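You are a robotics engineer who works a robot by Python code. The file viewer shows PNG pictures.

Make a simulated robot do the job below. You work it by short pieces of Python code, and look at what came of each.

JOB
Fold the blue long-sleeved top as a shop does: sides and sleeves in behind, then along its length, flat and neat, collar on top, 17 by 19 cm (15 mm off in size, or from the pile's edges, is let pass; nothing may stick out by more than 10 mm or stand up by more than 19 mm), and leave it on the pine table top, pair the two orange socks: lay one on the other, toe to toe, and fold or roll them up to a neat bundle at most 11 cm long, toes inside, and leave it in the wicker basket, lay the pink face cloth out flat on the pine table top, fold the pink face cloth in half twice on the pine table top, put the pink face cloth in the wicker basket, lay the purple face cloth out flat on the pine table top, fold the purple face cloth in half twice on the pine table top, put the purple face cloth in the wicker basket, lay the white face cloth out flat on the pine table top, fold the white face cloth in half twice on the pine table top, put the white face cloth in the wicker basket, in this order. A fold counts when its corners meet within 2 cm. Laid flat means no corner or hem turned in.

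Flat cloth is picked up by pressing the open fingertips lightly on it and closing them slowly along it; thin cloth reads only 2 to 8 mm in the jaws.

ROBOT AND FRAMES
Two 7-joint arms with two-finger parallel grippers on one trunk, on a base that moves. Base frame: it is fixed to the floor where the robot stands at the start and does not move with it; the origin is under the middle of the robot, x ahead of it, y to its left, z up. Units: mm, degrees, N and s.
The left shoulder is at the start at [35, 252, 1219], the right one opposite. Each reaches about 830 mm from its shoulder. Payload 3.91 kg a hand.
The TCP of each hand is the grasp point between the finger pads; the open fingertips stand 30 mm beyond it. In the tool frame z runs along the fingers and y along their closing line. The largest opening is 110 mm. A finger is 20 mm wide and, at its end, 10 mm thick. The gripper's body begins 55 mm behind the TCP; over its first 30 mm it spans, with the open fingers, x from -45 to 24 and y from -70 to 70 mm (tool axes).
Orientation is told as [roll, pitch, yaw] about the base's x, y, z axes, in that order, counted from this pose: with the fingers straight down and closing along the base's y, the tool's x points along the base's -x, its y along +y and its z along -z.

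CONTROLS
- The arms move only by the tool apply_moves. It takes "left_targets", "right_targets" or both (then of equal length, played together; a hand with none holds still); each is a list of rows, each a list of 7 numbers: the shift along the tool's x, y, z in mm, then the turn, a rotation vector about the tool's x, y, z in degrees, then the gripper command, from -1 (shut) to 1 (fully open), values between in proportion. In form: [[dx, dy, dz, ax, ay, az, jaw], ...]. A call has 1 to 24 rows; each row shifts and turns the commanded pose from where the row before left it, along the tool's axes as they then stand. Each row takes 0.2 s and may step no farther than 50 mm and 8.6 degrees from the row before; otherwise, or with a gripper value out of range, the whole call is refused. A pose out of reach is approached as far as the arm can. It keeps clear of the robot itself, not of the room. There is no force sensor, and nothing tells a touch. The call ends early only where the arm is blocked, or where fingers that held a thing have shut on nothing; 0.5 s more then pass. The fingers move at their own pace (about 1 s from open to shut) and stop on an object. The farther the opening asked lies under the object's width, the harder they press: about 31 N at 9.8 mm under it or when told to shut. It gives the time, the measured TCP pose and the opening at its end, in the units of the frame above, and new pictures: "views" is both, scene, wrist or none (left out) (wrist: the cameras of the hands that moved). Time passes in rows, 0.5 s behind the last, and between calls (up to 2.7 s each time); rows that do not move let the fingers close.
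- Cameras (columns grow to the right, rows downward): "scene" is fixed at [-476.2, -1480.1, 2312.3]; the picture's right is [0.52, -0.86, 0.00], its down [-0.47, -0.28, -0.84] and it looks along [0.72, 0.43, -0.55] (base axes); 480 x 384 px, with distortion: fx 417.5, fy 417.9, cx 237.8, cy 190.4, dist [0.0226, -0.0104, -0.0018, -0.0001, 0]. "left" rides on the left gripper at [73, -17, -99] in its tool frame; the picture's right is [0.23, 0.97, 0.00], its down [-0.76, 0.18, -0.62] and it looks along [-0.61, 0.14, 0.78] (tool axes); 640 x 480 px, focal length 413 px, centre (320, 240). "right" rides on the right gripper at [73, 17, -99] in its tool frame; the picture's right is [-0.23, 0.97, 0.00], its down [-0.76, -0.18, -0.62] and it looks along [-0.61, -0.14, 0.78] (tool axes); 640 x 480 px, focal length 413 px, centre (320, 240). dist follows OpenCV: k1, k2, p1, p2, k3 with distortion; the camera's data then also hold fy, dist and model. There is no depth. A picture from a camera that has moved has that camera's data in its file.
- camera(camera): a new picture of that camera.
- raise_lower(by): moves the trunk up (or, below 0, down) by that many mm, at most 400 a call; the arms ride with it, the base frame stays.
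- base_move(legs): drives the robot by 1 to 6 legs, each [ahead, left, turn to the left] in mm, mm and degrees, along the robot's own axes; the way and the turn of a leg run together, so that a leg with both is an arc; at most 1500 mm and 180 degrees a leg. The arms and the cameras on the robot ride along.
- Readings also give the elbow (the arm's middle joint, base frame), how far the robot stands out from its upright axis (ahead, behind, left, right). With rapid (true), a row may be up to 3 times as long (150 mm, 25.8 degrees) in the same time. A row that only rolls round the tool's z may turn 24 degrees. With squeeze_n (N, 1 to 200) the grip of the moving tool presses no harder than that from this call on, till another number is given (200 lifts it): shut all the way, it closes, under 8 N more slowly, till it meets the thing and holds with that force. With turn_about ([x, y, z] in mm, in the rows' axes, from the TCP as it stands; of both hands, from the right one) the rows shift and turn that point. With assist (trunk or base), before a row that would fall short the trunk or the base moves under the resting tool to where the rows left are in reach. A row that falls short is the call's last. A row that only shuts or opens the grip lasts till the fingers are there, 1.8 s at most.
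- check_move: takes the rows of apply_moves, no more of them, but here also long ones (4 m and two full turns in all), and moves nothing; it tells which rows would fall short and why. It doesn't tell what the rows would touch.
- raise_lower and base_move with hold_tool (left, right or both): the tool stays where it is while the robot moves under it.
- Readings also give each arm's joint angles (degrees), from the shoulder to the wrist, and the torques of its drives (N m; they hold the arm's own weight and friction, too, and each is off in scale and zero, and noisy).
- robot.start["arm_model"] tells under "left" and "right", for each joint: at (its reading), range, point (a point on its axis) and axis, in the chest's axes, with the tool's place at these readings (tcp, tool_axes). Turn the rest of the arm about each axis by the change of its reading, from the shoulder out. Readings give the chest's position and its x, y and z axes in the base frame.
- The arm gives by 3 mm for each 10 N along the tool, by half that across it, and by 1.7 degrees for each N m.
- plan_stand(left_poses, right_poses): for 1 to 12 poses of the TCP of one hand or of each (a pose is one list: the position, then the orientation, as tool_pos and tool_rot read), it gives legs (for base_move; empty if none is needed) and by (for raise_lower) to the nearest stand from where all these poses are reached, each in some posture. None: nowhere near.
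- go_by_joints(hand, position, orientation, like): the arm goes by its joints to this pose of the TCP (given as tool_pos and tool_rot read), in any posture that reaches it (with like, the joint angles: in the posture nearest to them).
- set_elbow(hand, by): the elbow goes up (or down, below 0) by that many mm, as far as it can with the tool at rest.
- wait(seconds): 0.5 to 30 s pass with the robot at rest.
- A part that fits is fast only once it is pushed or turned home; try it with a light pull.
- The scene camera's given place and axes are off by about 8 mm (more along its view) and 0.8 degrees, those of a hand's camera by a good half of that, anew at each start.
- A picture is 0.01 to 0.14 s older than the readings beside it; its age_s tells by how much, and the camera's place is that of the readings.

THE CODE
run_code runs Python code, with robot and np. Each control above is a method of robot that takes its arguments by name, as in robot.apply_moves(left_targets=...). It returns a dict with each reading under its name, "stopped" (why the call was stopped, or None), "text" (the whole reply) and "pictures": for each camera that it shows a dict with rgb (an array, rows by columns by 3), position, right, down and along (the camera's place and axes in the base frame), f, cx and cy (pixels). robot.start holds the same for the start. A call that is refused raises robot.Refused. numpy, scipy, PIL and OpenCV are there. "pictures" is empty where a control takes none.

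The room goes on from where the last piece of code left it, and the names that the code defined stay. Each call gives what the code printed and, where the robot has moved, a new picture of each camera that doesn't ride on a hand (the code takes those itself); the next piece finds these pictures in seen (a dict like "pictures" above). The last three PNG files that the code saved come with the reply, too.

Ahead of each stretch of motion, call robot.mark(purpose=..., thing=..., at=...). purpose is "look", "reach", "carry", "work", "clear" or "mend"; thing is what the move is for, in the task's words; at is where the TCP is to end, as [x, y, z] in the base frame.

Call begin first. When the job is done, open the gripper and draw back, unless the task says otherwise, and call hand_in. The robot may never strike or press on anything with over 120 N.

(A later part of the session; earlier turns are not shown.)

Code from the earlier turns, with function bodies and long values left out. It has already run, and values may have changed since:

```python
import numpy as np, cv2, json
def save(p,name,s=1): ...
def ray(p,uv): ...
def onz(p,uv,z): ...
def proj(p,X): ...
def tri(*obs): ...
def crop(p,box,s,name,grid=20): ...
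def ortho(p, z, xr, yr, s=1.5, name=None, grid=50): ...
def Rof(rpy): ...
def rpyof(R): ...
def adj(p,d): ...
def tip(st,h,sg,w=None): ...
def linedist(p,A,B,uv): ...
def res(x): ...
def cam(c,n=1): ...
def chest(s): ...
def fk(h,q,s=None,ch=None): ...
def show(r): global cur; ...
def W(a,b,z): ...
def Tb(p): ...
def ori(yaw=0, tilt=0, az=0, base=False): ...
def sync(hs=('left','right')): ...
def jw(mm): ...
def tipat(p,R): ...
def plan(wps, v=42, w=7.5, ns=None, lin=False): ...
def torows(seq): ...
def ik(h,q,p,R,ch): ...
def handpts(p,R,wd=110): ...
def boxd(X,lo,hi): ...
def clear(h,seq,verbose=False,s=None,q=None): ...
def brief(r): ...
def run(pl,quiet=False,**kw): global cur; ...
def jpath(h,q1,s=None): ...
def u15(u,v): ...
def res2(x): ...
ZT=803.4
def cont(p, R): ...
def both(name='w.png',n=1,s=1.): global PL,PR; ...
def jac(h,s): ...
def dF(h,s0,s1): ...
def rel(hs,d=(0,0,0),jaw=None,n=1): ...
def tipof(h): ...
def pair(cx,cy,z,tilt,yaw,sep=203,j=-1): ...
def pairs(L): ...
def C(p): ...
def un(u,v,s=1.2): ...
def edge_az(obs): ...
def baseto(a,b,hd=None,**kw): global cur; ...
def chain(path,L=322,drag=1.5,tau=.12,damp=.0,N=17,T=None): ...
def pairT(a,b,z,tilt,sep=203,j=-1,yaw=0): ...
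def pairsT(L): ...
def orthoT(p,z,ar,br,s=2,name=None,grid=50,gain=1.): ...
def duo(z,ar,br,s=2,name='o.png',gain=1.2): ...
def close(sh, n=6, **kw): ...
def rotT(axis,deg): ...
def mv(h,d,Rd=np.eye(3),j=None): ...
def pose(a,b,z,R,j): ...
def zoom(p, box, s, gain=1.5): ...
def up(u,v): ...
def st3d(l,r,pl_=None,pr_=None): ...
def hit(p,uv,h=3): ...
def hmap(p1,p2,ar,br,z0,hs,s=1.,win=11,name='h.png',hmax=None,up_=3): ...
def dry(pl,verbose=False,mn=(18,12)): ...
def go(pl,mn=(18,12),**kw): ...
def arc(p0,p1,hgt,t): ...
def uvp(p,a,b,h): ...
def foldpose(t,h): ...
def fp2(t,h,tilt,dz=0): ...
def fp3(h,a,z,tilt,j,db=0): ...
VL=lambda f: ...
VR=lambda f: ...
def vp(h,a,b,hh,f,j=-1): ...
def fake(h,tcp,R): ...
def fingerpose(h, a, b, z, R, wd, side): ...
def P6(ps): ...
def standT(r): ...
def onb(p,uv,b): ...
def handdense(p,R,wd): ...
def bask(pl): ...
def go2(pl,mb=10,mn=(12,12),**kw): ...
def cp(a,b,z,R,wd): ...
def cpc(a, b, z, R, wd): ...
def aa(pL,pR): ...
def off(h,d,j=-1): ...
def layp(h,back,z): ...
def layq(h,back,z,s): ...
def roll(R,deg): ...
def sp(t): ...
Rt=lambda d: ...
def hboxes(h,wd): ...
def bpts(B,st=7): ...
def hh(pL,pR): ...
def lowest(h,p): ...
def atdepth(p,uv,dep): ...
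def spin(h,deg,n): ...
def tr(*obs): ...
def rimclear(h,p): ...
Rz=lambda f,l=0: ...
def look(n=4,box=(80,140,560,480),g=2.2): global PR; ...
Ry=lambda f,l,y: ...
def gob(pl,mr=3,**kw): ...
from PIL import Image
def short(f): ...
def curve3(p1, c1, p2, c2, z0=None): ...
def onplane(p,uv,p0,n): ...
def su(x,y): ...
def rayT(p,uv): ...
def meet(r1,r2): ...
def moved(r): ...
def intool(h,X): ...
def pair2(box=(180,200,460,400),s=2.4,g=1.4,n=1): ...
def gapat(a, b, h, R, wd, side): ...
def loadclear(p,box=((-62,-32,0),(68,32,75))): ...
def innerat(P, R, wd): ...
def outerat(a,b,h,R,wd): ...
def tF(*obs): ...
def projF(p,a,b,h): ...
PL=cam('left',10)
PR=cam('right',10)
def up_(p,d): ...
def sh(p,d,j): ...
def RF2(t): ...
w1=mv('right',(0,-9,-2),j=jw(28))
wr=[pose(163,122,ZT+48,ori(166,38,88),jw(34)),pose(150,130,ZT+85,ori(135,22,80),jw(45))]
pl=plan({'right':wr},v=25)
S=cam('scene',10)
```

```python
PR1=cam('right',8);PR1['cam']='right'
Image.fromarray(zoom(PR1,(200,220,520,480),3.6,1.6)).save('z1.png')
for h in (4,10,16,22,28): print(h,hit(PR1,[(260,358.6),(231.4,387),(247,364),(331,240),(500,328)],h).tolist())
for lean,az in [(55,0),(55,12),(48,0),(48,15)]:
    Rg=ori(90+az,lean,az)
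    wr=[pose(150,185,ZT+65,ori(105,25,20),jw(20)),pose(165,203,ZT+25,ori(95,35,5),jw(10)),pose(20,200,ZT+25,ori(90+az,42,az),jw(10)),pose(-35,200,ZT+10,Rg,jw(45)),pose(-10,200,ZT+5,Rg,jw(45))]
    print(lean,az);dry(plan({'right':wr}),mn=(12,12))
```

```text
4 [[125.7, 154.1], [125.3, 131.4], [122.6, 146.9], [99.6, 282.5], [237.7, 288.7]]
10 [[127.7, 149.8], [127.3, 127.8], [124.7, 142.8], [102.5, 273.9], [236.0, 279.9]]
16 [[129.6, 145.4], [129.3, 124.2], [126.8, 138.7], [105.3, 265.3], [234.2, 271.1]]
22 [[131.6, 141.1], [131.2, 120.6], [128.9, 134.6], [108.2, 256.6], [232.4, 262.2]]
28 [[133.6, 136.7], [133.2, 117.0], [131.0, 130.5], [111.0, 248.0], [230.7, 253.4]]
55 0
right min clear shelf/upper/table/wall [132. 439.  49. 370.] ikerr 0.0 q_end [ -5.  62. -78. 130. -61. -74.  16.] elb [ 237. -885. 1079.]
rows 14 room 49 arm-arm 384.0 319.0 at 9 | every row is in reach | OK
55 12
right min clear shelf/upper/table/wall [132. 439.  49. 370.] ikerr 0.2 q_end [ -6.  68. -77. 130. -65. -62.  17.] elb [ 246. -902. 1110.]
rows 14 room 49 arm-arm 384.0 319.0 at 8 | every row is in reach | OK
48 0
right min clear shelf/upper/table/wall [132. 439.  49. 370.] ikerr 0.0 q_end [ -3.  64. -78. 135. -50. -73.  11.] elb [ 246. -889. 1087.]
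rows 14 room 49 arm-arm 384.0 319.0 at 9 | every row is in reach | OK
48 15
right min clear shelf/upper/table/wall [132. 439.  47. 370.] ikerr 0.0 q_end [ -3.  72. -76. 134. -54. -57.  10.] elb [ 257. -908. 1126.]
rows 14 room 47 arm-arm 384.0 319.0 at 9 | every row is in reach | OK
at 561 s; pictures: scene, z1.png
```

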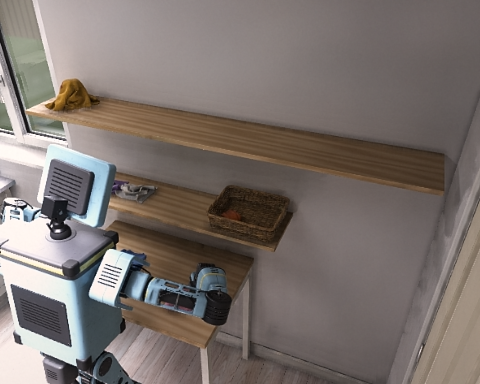

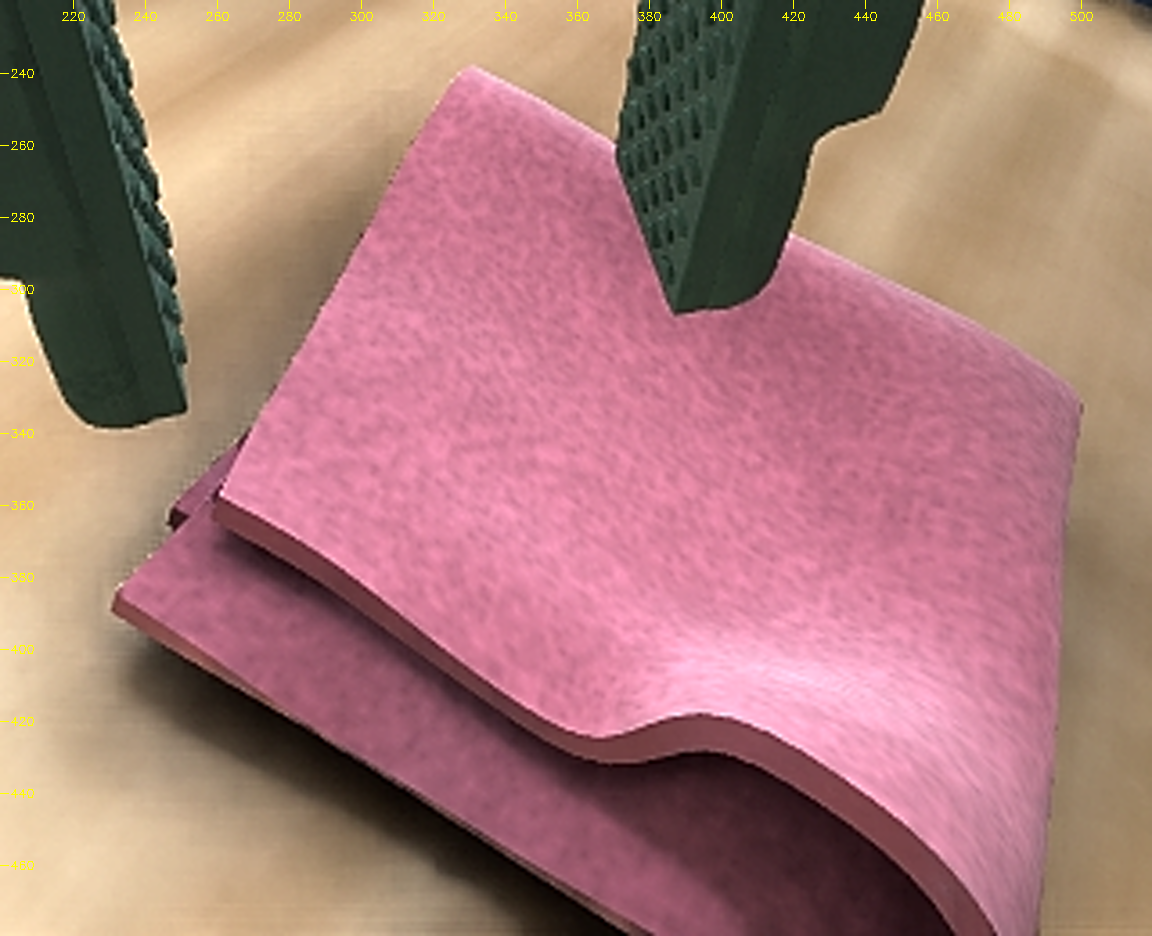

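```python
wr=[pose(140,118,ZT+48,ori(92,12,80),jw(45))]
pl=plan({'right':wr},v=25)
robot.mark(purpose='reach',thing='pink face cloth',at=wr[-1][0].tolist())
go(pl,mn=(12,12))
PR2=cam('right',8);PR2['cam']='right'
Image.fromarray(zoom(PR2,(200,200,560,440),3.6,1.7)).save('z1.png')
```

```text
right min clear shelf/upper/table/wall [132. 439. 123. 370.] ikerr 0.0 q_end [ 44.  75. -65. 117.  73. -63. -52.] elb [ 353. -901. 1172.]
rows 6 room 123 arm-arm 384.0 384.0 at 0 | every row is in reach | OK
t 562.9 stopped None
  left tip(T) [111.3 574.8 925.1] dev [ 1.2 -0.2 -0.3] 0.3 w 30.6 elb(T) [  42.  963. 1216.] q [89, 54, -110, 132, 73, -46, -10] tq [13.8, 0.2, 6.4, 3.5, 0.0, 0.4, 0.1]
  right tip(T) [138.8 116.3 851.5] dev [-1.  -1.6  0.2] 0.5 w 45.3 elb(T) [ -98. -106. 1172.] q [43, 75, -64, 117, 73, -63, -52] tq [10.3, 10.4, 7.1, 2.8, 0.1, 0.1, -0.1]
at 563 s; pictures: scene, z1.png
```

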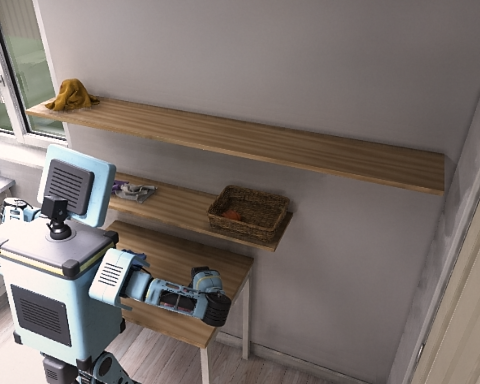

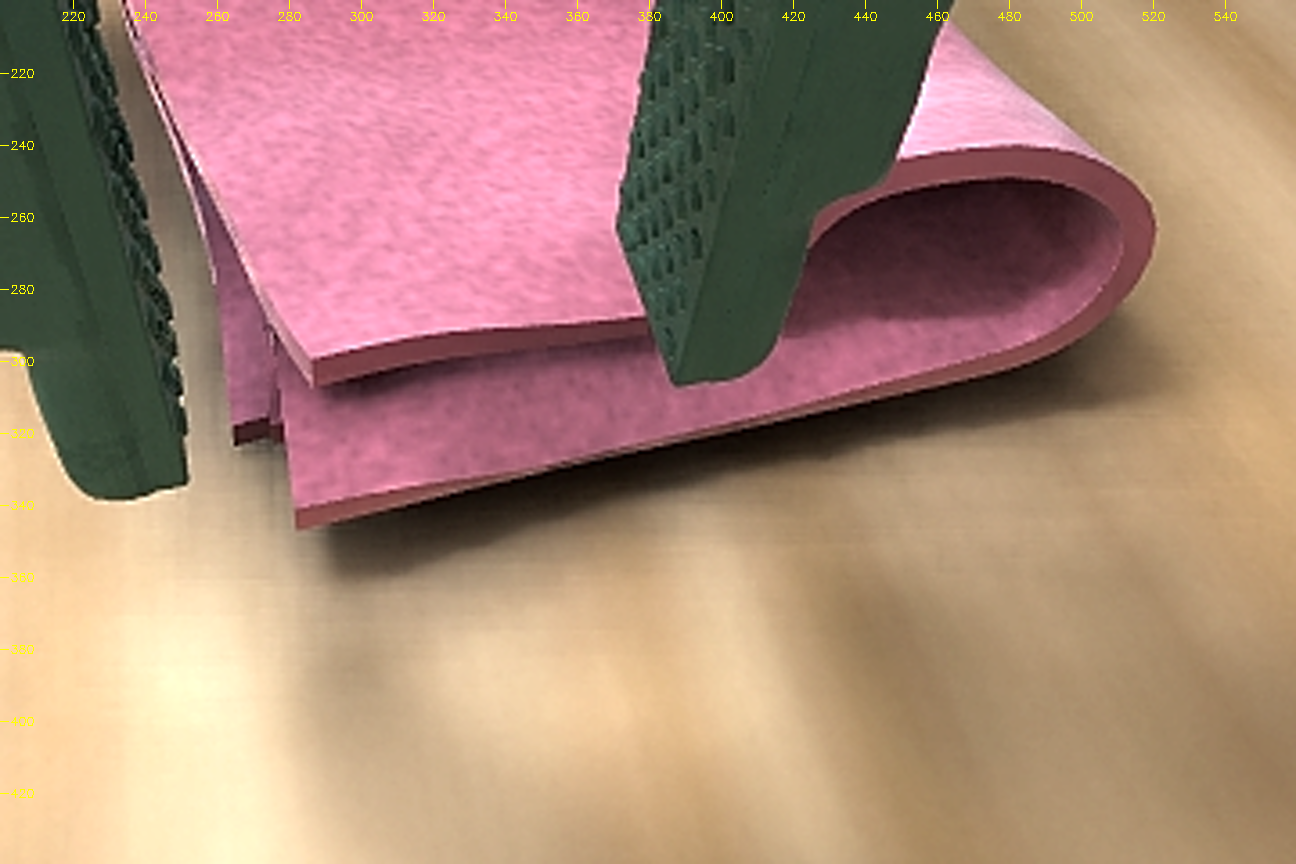

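```python
def tT(*obs):
    X,e=tri(*[(C(p),up(*uv)) for p,uv in obs]);return (Tb(X)-[0,0,ZT]).round(1),e
print('L4',tT((PR1,(260.5,356.5)),(PR2,(286.5,299))))
print('L3',tT((PR1,(232.5,383)),(PR2,(281.5,341))))
print('L1',tT((PR1,(248,361)),(PR2,(264.3,317.8))))
for h in (8,12): print('L2',h,hit(PR2,[(275,318)],h))
for h in (12,20,30,40): print(h,hit(PR2,[(520,263),(480,300),(480,241)],h).tolist())
```

```text
L4 (array([131.2, 141.8,  22. ]), [0.3, 0.3])
L3 (array([126.7, 129. ,  10.4]), [0.5, 0.5])
L1 (array([120.4, 151.6,  -0.3]), [0.1, 0.1])
L2 8 [[125.4 143.5]]
L2 12 [[125.4 140.2]]
12 [[253.5, 152.0], [221.0, 132.4], [241.8, 172.3]]
20 [[246.3, 144.7], [215.7, 126.2], [235.3, 163.9]]
30 [[237.4, 135.5], [209.0, 118.3], [227.2, 153.3]]
40 [[228.5, 126.3], [202.3, 110.5], [219.0, 142.7]]
at 563 s; pictures: none, as the robot has not moved
```

```python
sync(('right',))
Rp=ori(94,5,94)
wr=[cpc(167,111,ZT+16,Rp,54),cpc(167,114,ZT+3,Rp,54),cpc(165,143,ZT+3,Rp,54)]
pl=plan({'right':wr},ns=[3,1.5,4.5])
robot.mark(purpose='work',thing='pink face cloth',at=wr[-1][0].tolist())
go(pl,mn=(12,12))
PR=cam('right',6);PR['cam']='right'
Image.fromarray(zoom(PR,(120,160,600,440),2.8,1.7)).save('z1.png')
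```

```text
right min clear shelf/upper/table/wall [121. 460.  86. 364.] ikerr 0.3 q_end [ 45.  62. -67. 109.  63. -72. -48.] elb [ 390. -861. 1120.]
rows 9 room 86 arm-arm 384.0 384.0 at 0 | every row is in reach | OK
t 565.1 stopped None
  left tip(T) [111.3 574.8 925.1] dev [ 1.2 -0.2 -0.3] 0.3 w 30.6 elb(T) [  42.  963. 1216.] q [89, 54, -110, 132, 73, -46, -11] tq [14.0, 0.3, 6.4, 3.7, 0.0, 0.4, 0.1]
  right tip(T) [165.3 143.6 807.7] dev [0.3 0.6 0.5] 0.2 w 54.3 elb(T) [ -51.  -71. 1123.] q [46, 62, -69, 109, 64, -71, -48] tq [11.9, 8.8, 7.3, 4.0, -0.1, 0.2, 0.1]
at 565 s; pictures: scene, z1.png
```

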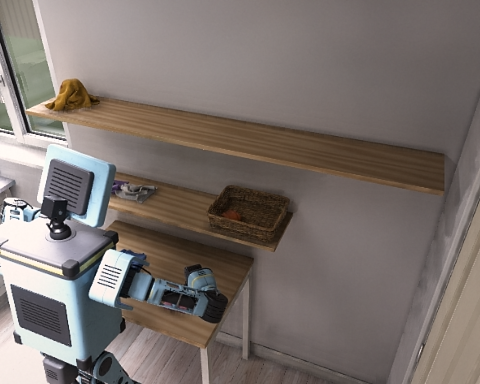

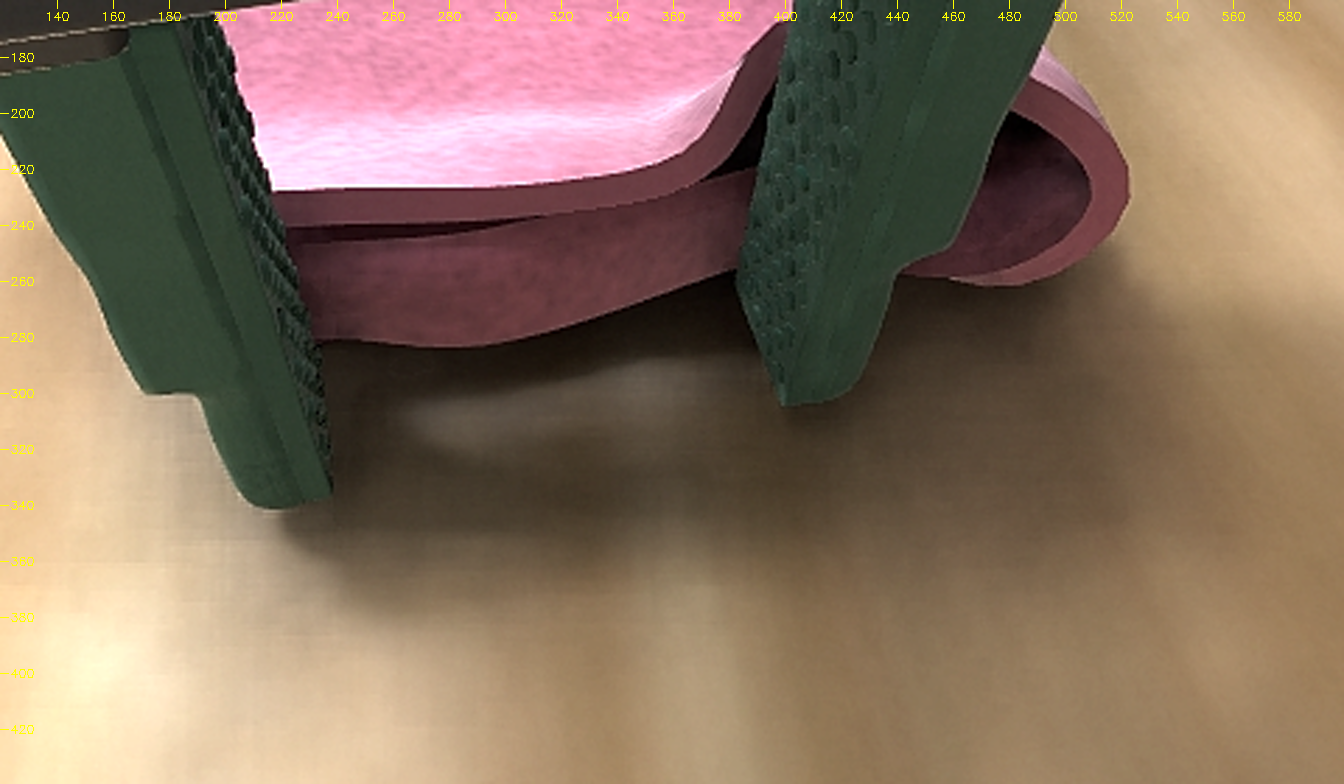

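```python
wr=[cpc(166,124,ZT+8,Rp,54),pose(150,122,ZT+48,ori(92,12,70),jw(45))]
pl=plan({'right':wr},ns=[2,3])
robot.mark(purpose='clear',thing='pink face cloth',at=wr[-1][0].tolist())
go(pl,mn=(12,12))
PR3=cam('right',8);PR3['cam']='right'
Image.fromarray(zoom(PR3,(180,180,560,440),3.4,1.7)).save('z1.png')
```

```text
right min clear shelf/upper/table/wall [127. 459.  86. 365.] ikerr 0.2 q_end [ 44.  74. -65. 117.  71. -62. -50.] elb [ 357. -899. 1169.]
rows 5 room 88 arm-arm 384.0 384.0 at 0 | every row is in reach | OK
t 566.5 stopped None
  left tip(T) [111.  574.9 925.1] dev [ 0.9 -0.1 -0.3] 0.3 w 30.6 elb(T) [  42.  963. 1216.] q [89, 54, -110, 132, 73, -46, -11] tq [13.8, 0.1, 6.3, 3.5, -0.0, 0.4, 0.1]
  right tip(T) [149.8 122.7 851.5] dev [-0.3  0.8  0.2] 0.3 w 45.3 elb(T) [ -93. -104. 1168.] q [44, 74, -65, 117, 70, -62, -50] tq [10.6, 9.8, 7.2, 2.7, 0.1, 0.3, -0.0]
at 567 s; pictures: scene, z1.png
```

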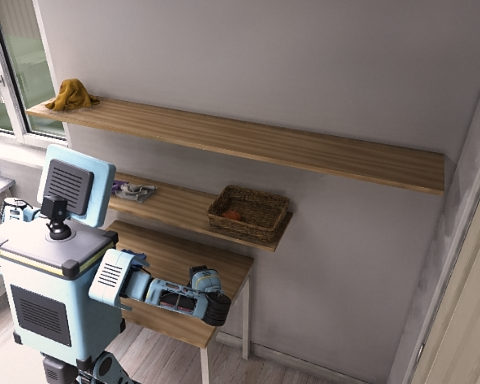

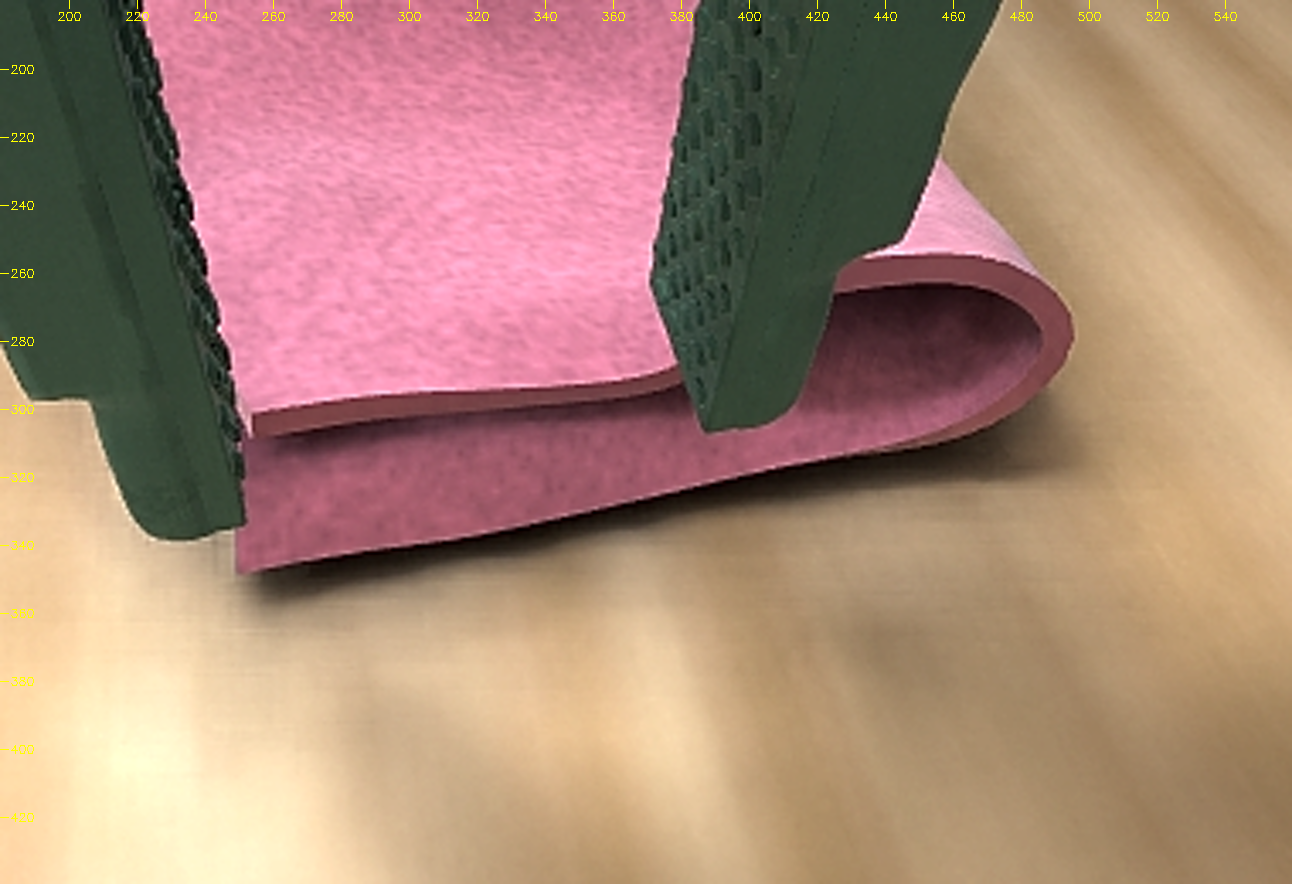

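```python
for h in (2,5,8): print('L3',h,hit(PR3,[(249,348),(350,329)],h).tolist())
for h in (18,22,26): print('L4',h,hit(PR3,[(253.5,301)],h).tolist())
PLx=cam('left',8);PLx['cam']='left'
print(hit(PL,[(300,230)],0))
Image.fromarray(zoom(PLx,(260,150,380,260),8,1.5)).save('z1.png')
```

```text
L3 2 [[125.5, 138.1], [172.6, 141.4]]
L3 5 [[125.5, 135.9], [171.8, 139.2]]
L3 8 [[125.6, 133.7], [171.0, 137.0]]
L4 18 [[129.2, 151.1]]
L4 22 [[129.2, 147.5]]
L4 26 [[129.2, 143.9]]
[[184.6 244. ]]
at 567 s; pictures: z1.png
```

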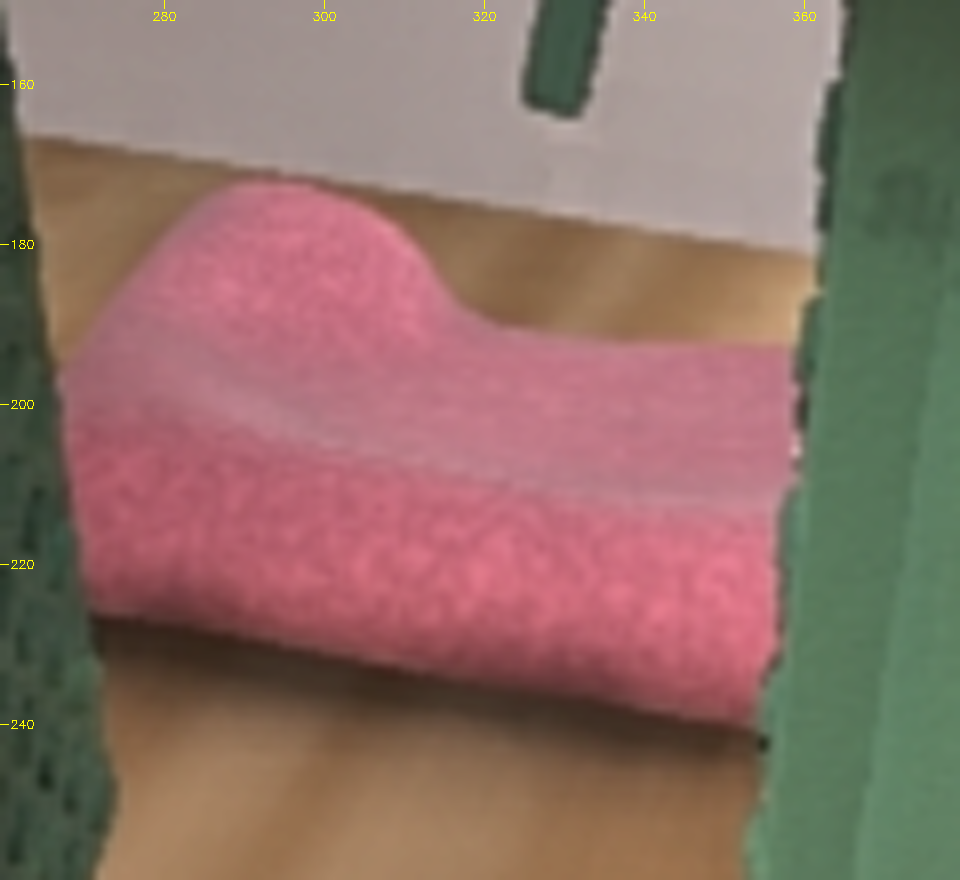

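```python
wr=[pose(162,134,ZT+46,ori(4,14,94),jw(36))]
pl=plan({'right':wr},v=25,w=8.2)
robot.mark(purpose='mend',thing='pink face cloth',at=wr[-1][0].tolist())
go(pl,mn=(12,12))
PR4=cam('right',8);PR4['cam']='right'
Image.fromarray(zoom(PR4,(60,200,460,480),3.3,1.7)).save('z1.png')
```

```text
right min clear shelf/upper/table/wall [113. 456. 112. 367.] ikerr 0.2 q_end [ 42.  68. -59. 111.  77. -69.  33.] elb [ 369. -884. 1145.]
rows 11 room 112 arm-arm 384.0 374.0 at 7 | every row is in reach | OK
t 569.2 stopped None
  left tip(T) [111.2 574.8 925.1] dev [ 1.1 -0.2 -0.3] 0.3 w 30.6 elb(T) [  42.  963. 1215.] q [89, 54, -110, 132, 73, -46, -10] tq [13.7, -0.0, 6.4, 3.5, 0.0, 0.4, 0.1]
  right tip(T) [162.  134.4 849.2] dev [-0.1  0.5 -0.2] 0.2 w 36.3 elb(T) [ -76.  -92. 1146.] q [43, 68, -60, 111, 77, -69, 33] tq [12.0, 10.1, 7.7, 3.5, 0.3, 0.2, 0.0]
at 569 s; pictures: scene, z1.png
```

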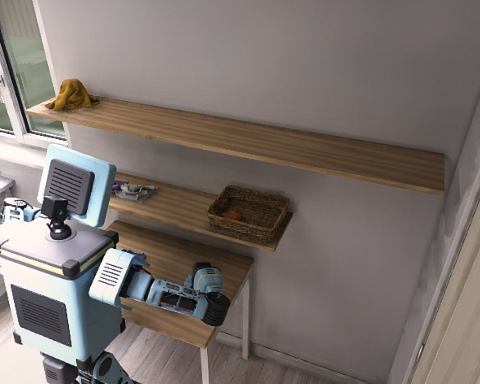

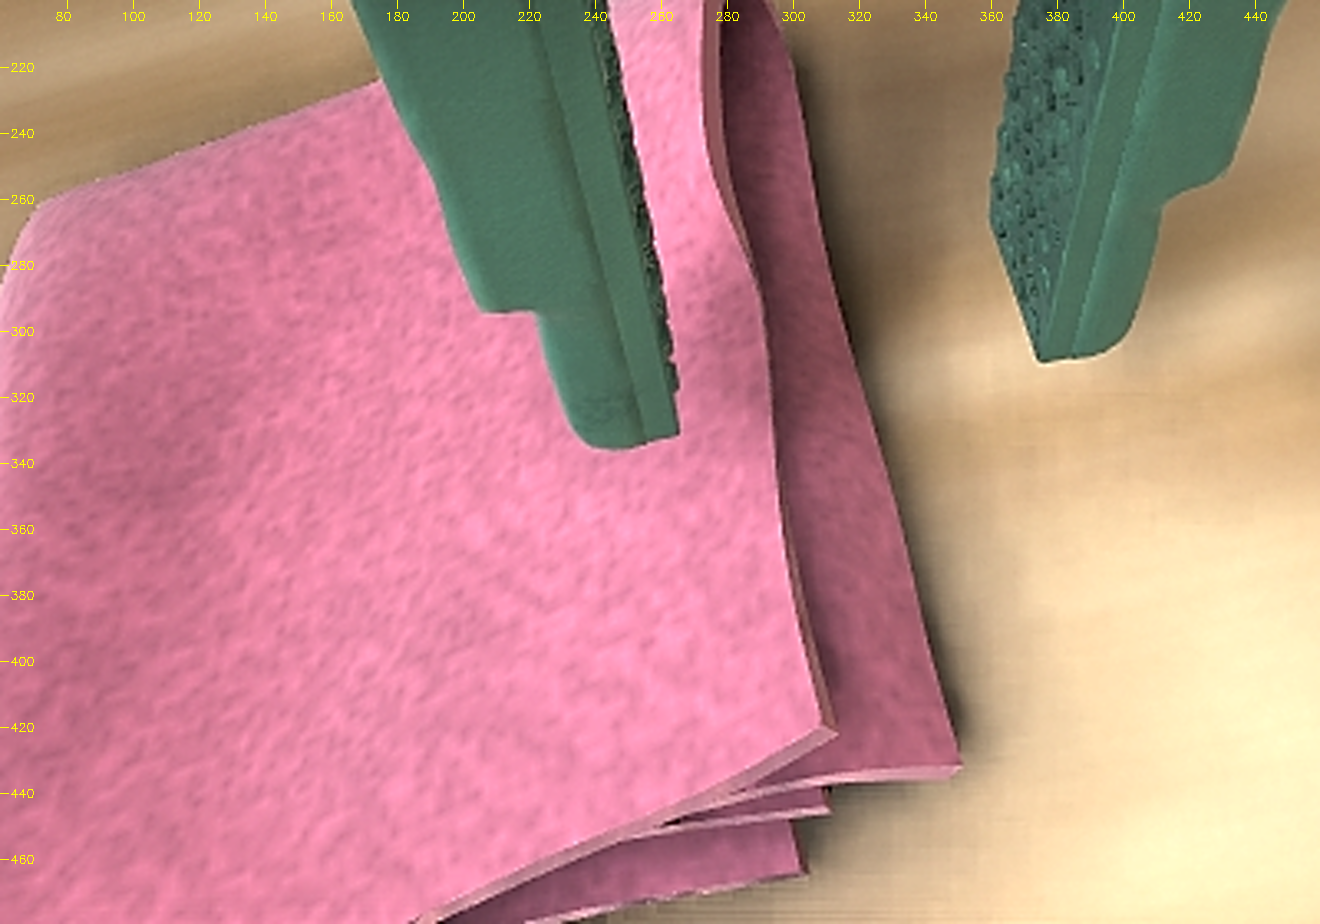

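```python
print('L4',tT((PR3,(253.5,301)),(PR4,(309.5,419.5))))
print('L3',tT((PR3,(249,348)),(PR4,(351,431.5))))
for h in (8,11): print('L2',h,hit(PR4,[(310,443.5)],h))
for h in (0,3): print('L1',h,hit(PR4,[(303.5,463.5)],h))
orthoT(PR4,ZT+8,(100,270),(110,290),5,'o.png',grid=20,gain=1.5)
```

```text
L4 (array([128.7, 148.1,  21. ]), [0.6, 0.6])
L3 (array([125.3, 136.4,   4.2]), [0.3, 0.3])
L2 8 [[123.1 151.8]]
L2 11 [[122.5 151.1]]
L1 0 [[118.3 157.2]]
L1 3 [[117.8 156.5]]
at 569 s; pictures: o.png
```

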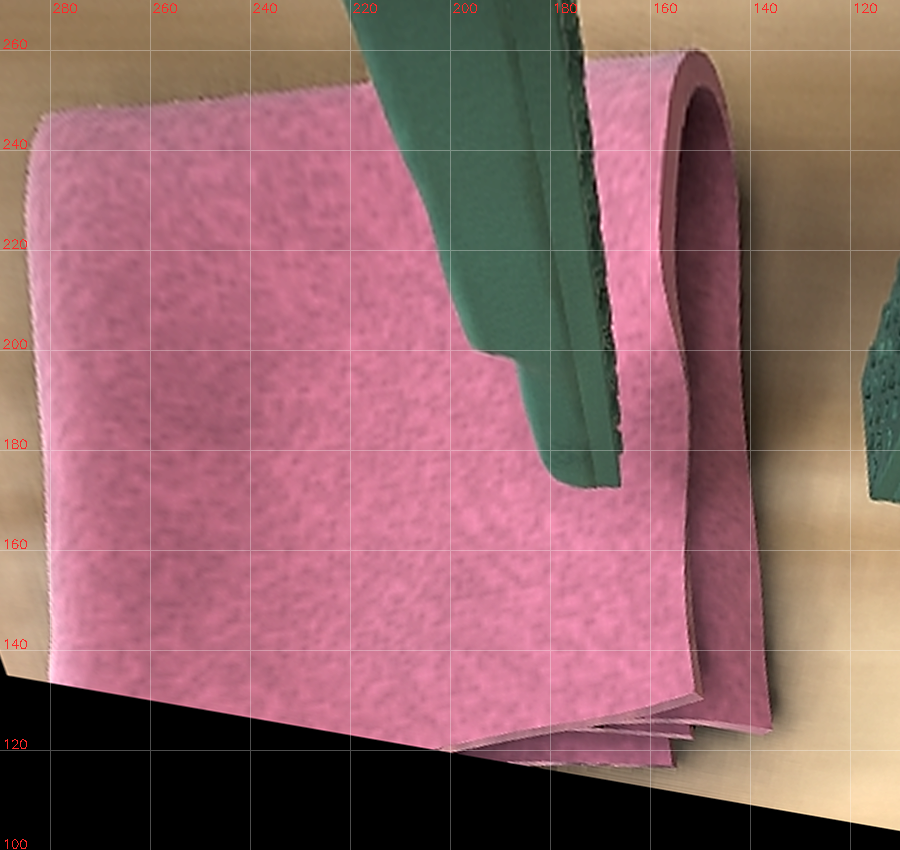

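```python
Rq=ori(93,0,0)
wr=[pose(163,200,ZT+62,ori(55,6,94),jw(42)),cpc(164,247,ZT+40,Rq,45),cpc(164,249,ZT+17.5,Rq,45)]
pl=plan({'right':wr},v=[25,25,12],w=8.2)
robot.mark(purpose='mend',thing='pink face cloth',at=wr[-1][0].tolist())
go(pl,mn=(12,12))
both('w.png',4,1.4)
Image.fromarray(zoom(PL,(260,150,380,260),8,1.5)).save('z1.png')
```

```text
right min clear shelf/upper/table/wall [104. 437. 103. 355.] ikerr 0.2 q_end [ 54.  47. -77. 113.  56. -84. -28.] elb [ 447. -796. 1092.]
rows 13 room 103 arm-arm 384.0 274.0 at 13 | every row is in reach | OK
t 572.1 stopped None
  left tip(T) [111.1 574.8 925.3] dev [ 1.  -0.2 -0.1] 0.3 w 30.6 elb(T) [  42.  963. 1216.] q [89, 54, -110, 132, 73, -46, -11] tq [13.5, 0.5, 6.3, 3.3, 0.1, 0.5, 0.1]
  right tip(T) [163.7 249.5 822. ] dev [-0.3  0.6  1.1] 0.3 w 45.3 elb(T) [  12.  -14. 1093.] q [54, 47, -77, 113, 56, -84, -28] tq [13.4, 4.5, 6.2, 3.1, -0.2, 0.1, -0.1]
at 572 s; pictures: scene, w.png, z1.png
```

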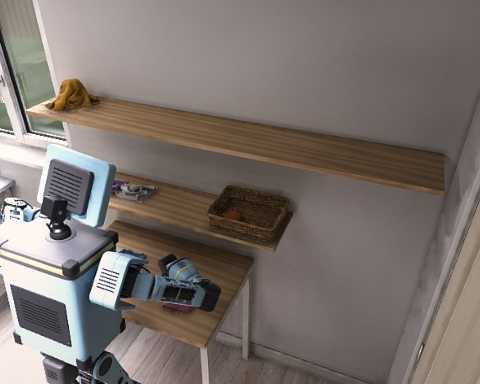

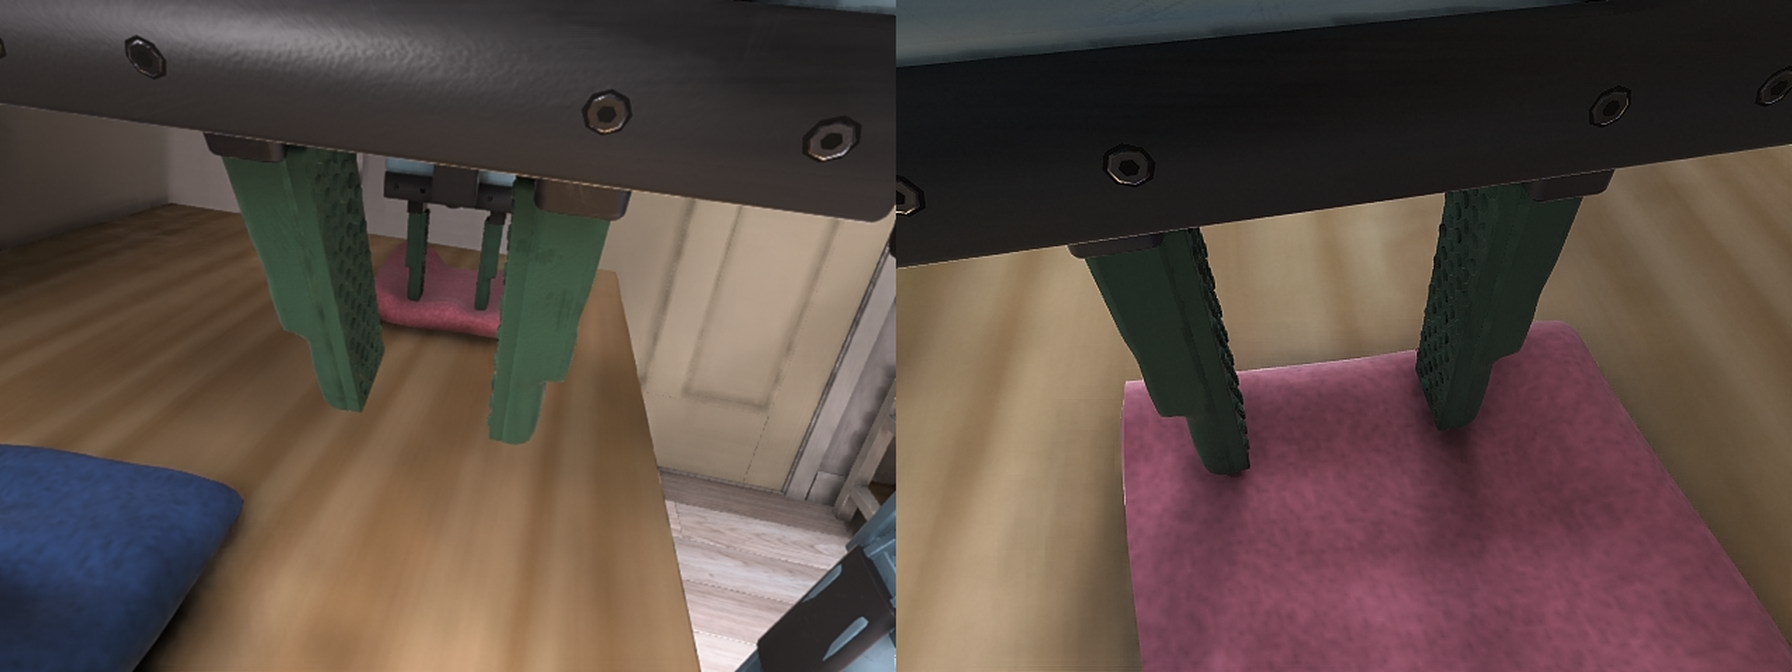

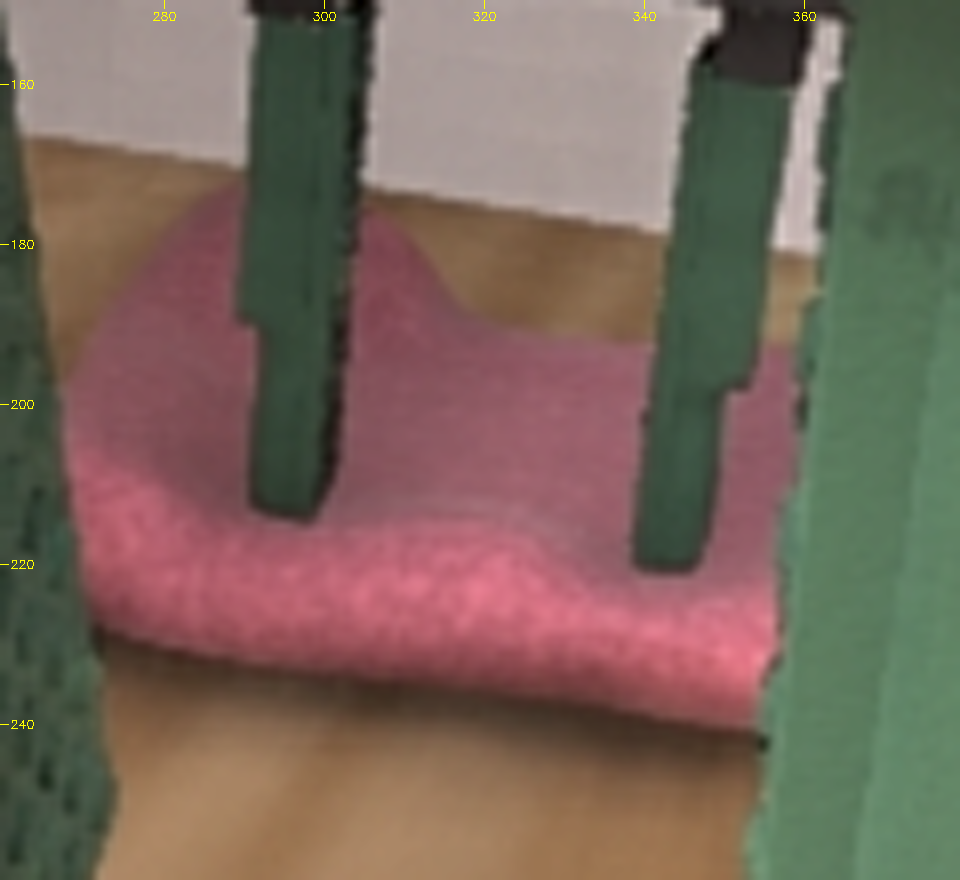

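```python
PRa=cam('right',8);PRa['cam']='right'
wr=[cpc(163.5,250.5,ZT+21,ori(92.7,0,0),45),cpc(163,262,ZT+21,ori(91,0,0),45)]
pl=plan({'right':wr},ns=[1,4],lin=True)
run(pl)
PRb=cam('right',8);PRb['cam']='right'
Image.fromarray(np.hstack([orthoT(p,ZT+20,(90,260),(190,310),4,grid=10,gain=1.7) for p in (PRa,PRb)])).save('o.png')
```

```text
t 573.4 stopped None
  left tip(T) [111.3 574.8 925.1] dev [ 1.2 -0.2 -0.3] 0.3 w 30.6 elb(T) [  42.  963. 1216.] q [89, 54, -110, 132, 73, -46, -11] tq [14.0, 0.3, 6.5, 3.6, 0.0, 0.4, 0.1]
  right tip(T) [162.5 262.1 825.2] dev [-0.5  0.2  0.8] 0.4 w 45.3 elb(T) [  17.   -7. 1088.] q [54, 45, -77, 113, 56, -85, -25] tq [14.0, 3.9, 7.1, 4.2, -0.1, -0.1, 0.0]
at 573 s; pictures: scene, o.png
```

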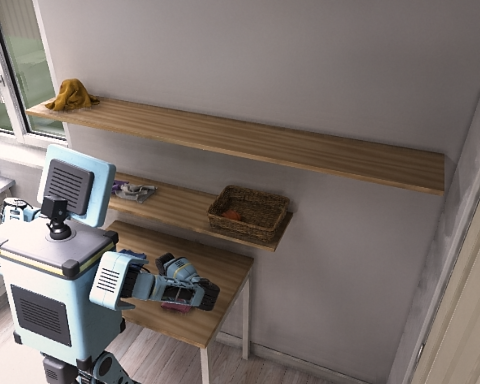

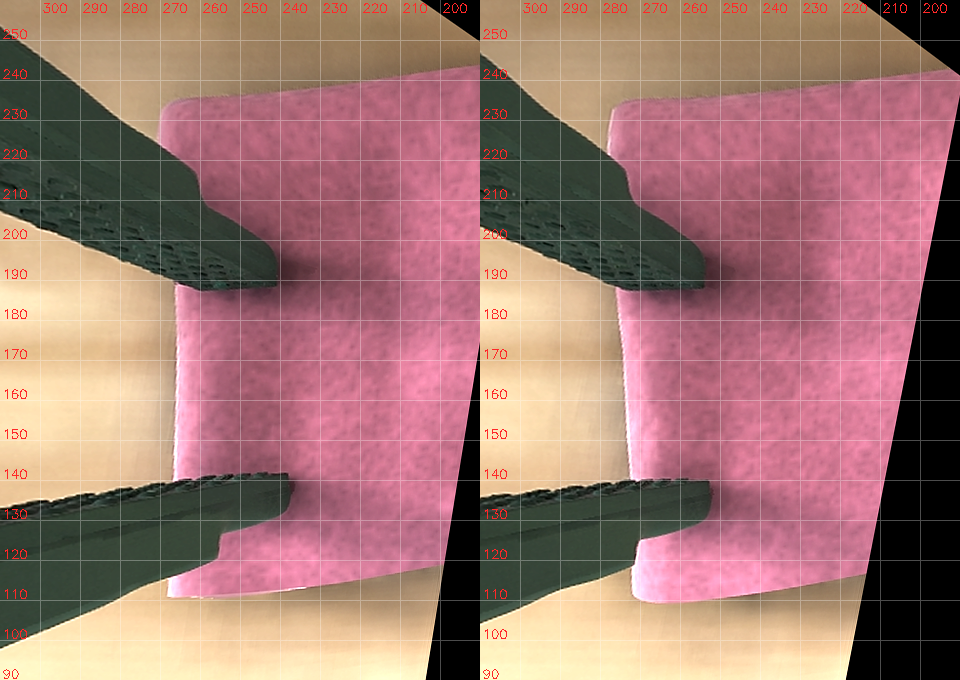

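```python
wr=[cpc(163,262,ZT+18,ori(91,0,0),45),cpc(162,258,ZT+45,ori(91,0,0),45),pose(150,190,ZT+58,ori(92,14,-50),jw(40))]
pl=plan({'right':wr},ns=[1,2,4])
robot.mark(purpose='clear',thing='pink face cloth',at=wr[-1][0].tolist())
go(pl,mn=(12,12))
PR5=cam('right',8);PR5['cam']='right'
Image.fromarray(zoom(PR5,(120,200,560,480),3,1.7)).save('z1.png')
orthoT(PR5,ZT+8,(90,270),(110,300),5,'o.png',grid=20,gain=1.5)
```

```text
right min clear shelf/upper/table/wall [114. 452. 103. 370.] ikerr 0.2 q_end [ 56.  55. -79. 126.  45. -92. -21.] elb [ 430. -832. 1120.]
rows 7 room 103 arm-arm 261.0 261.0 at 1 | every row is in reach | OK
t 575.3 stopped None
  left tip(T) [111.2 574.7 925.1] dev [ 1.1 -0.3 -0.3] 0.3 w 30.6 elb(T) [  42.  963. 1216.] q [89, 54, -110, 132, 73, -46, -11] tq [13.9, -0.1, 6.3, 3.7, -0.0, 0.3, 0.1]
  right tip(T) [149.5 190.5 861.3] dev [-0.3  0.4 -0. ] 0.5 w 41.7 elb(T) [ -10.  -48. 1119.] q [56, 55, -79, 126, 45, -92, -22] tq [13.4, 4.9, 6.8, 3.8, -0.1, -0.2, 0.0]
at 575 s; pictures: scene, z1.png, o.png
```

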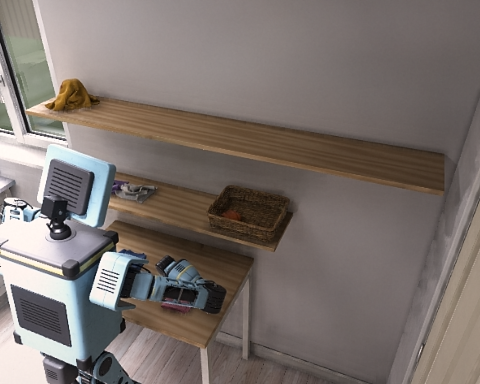

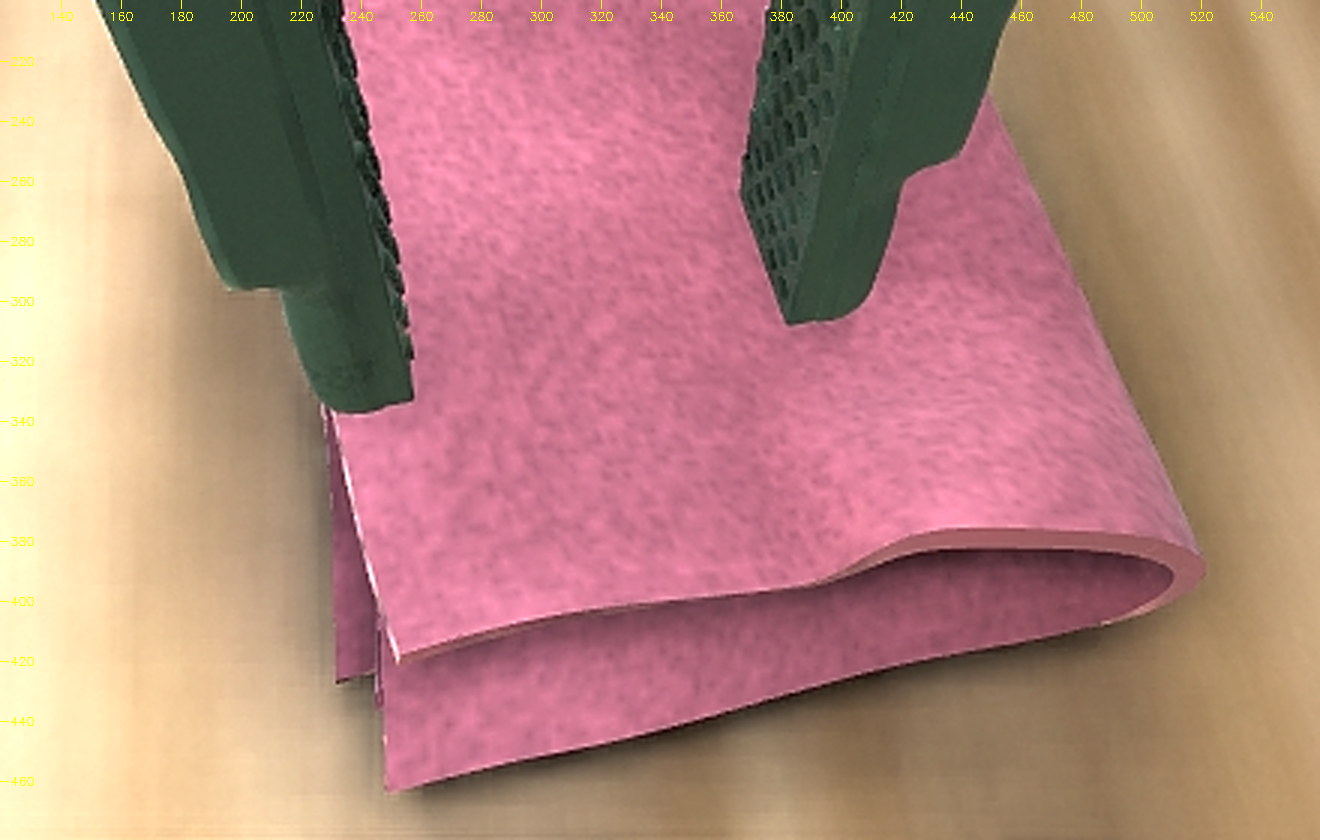

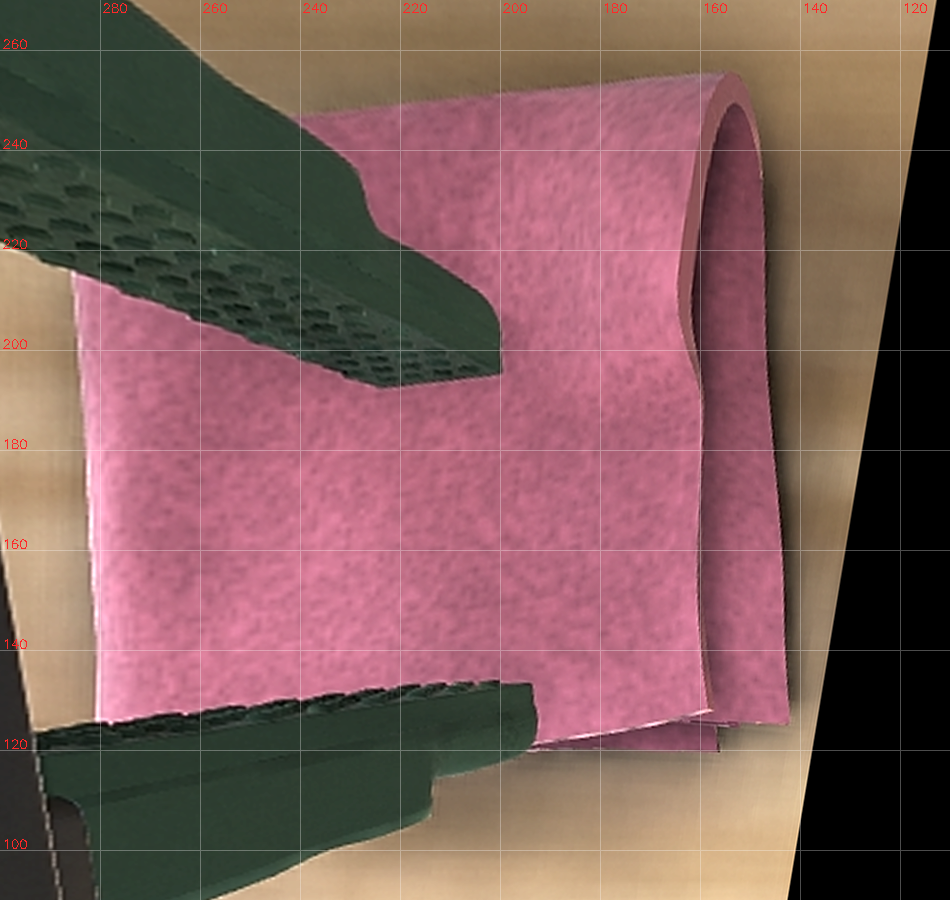

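```python
Rk=ori(94,40,4)
wr=[cpc(180,208,ZT+36,ori(93,32,-4),45),cpc(183,212,ZT+12.5,Rk,45)]
pl=plan({'right':wr},v=[25,10])
robot.mark(purpose='reach',thing='pink face cloth',at=wr[-1][0].tolist())
go(pl,mn=(12,12))
PRa=cam('right',6);PRa['cam']='right'
wr=[cpc(138,211,ZT+12.5,Rk,45)]
robot.mark(purpose='carry',thing='pink face cloth',at=cpc(42,208,ZT+12.5,Rk,45)[0].tolist())
go(plan({'right':wr},v=14),mn=(12,12))
PRb=cam('right',6);PRb['cam']='right'
Image.fromarray(np.hstack([zoom(p,(0,160,420,480),2,1.7) for p in (PRa,PRb)])).save('z1.png')
```

```text
right min clear shelf/upper/table/wall [155. 462.  52. 394.] ikerr 0.0 q_end [ 42.  61. -83. 128.   1. -64.  -7.] elb [ 377. -861. 1105.]
rows 6 room 52 arm-arm 297.0 298.0 at 0 | every row is in reach | OK
t 576.9 stopped None
  left tip(T) [111.2 574.8 925.2] dev [ 1.1 -0.2 -0.2] 0.3 w 30.6 elb(T) [  42.  963. 1216.] q [89, 54, -110, 132, 73, -46, -10] tq [13.5, -0.3, 6.2, 3.3, 0.1, 0.4, 0.1]
  right tip(T) [182.7 212.1 836.3] dev [-0.4 -0.1  0.7] 0.3 w 44.7 elb(T) [ -65.  -69. 1107.] q [42, 61, -83, 129, 0, -64, -6] tq [9.3, 7.3, 5.1, 4.8, -0.5, 0.1, 0.0]
right min clear shelf/upper/table/wall [220. 510.  52. 394.] ikerr 0.3 q_end [ 38.  64. -85. 134.  -6. -67.  -3.] elb [ 360. -872. 1109.]
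rows 4 room 52 arm-arm 313.0 311.0 at 3 | every row is in reach | OK
t 578.2 stopped None
  left tip(T) [111.1 574.8 925.1] dev [ 1.  -0.2 -0.3] 0.3 w 30.6 elb(T) [  42.  963. 1215.] q [89, 54, -110, 132, 73, -46, -10] tq [14.2, 0.5, 6.3, 3.6, 0.0, 0.4, 0.1]
  right tip(T) [137.8 211.3 836.3] dev [-0.3  0.2  0.7] 0.4 w 44.4 elb(T) [ -88.  -78. 1108.] q [37, 64, -85, 134, -7, -67, -3] tq [7.3, 7.8, 4.1, 5.2, -0.3, 0.0, -0.0]
at 578 s; pictures: scene, z1.png
```

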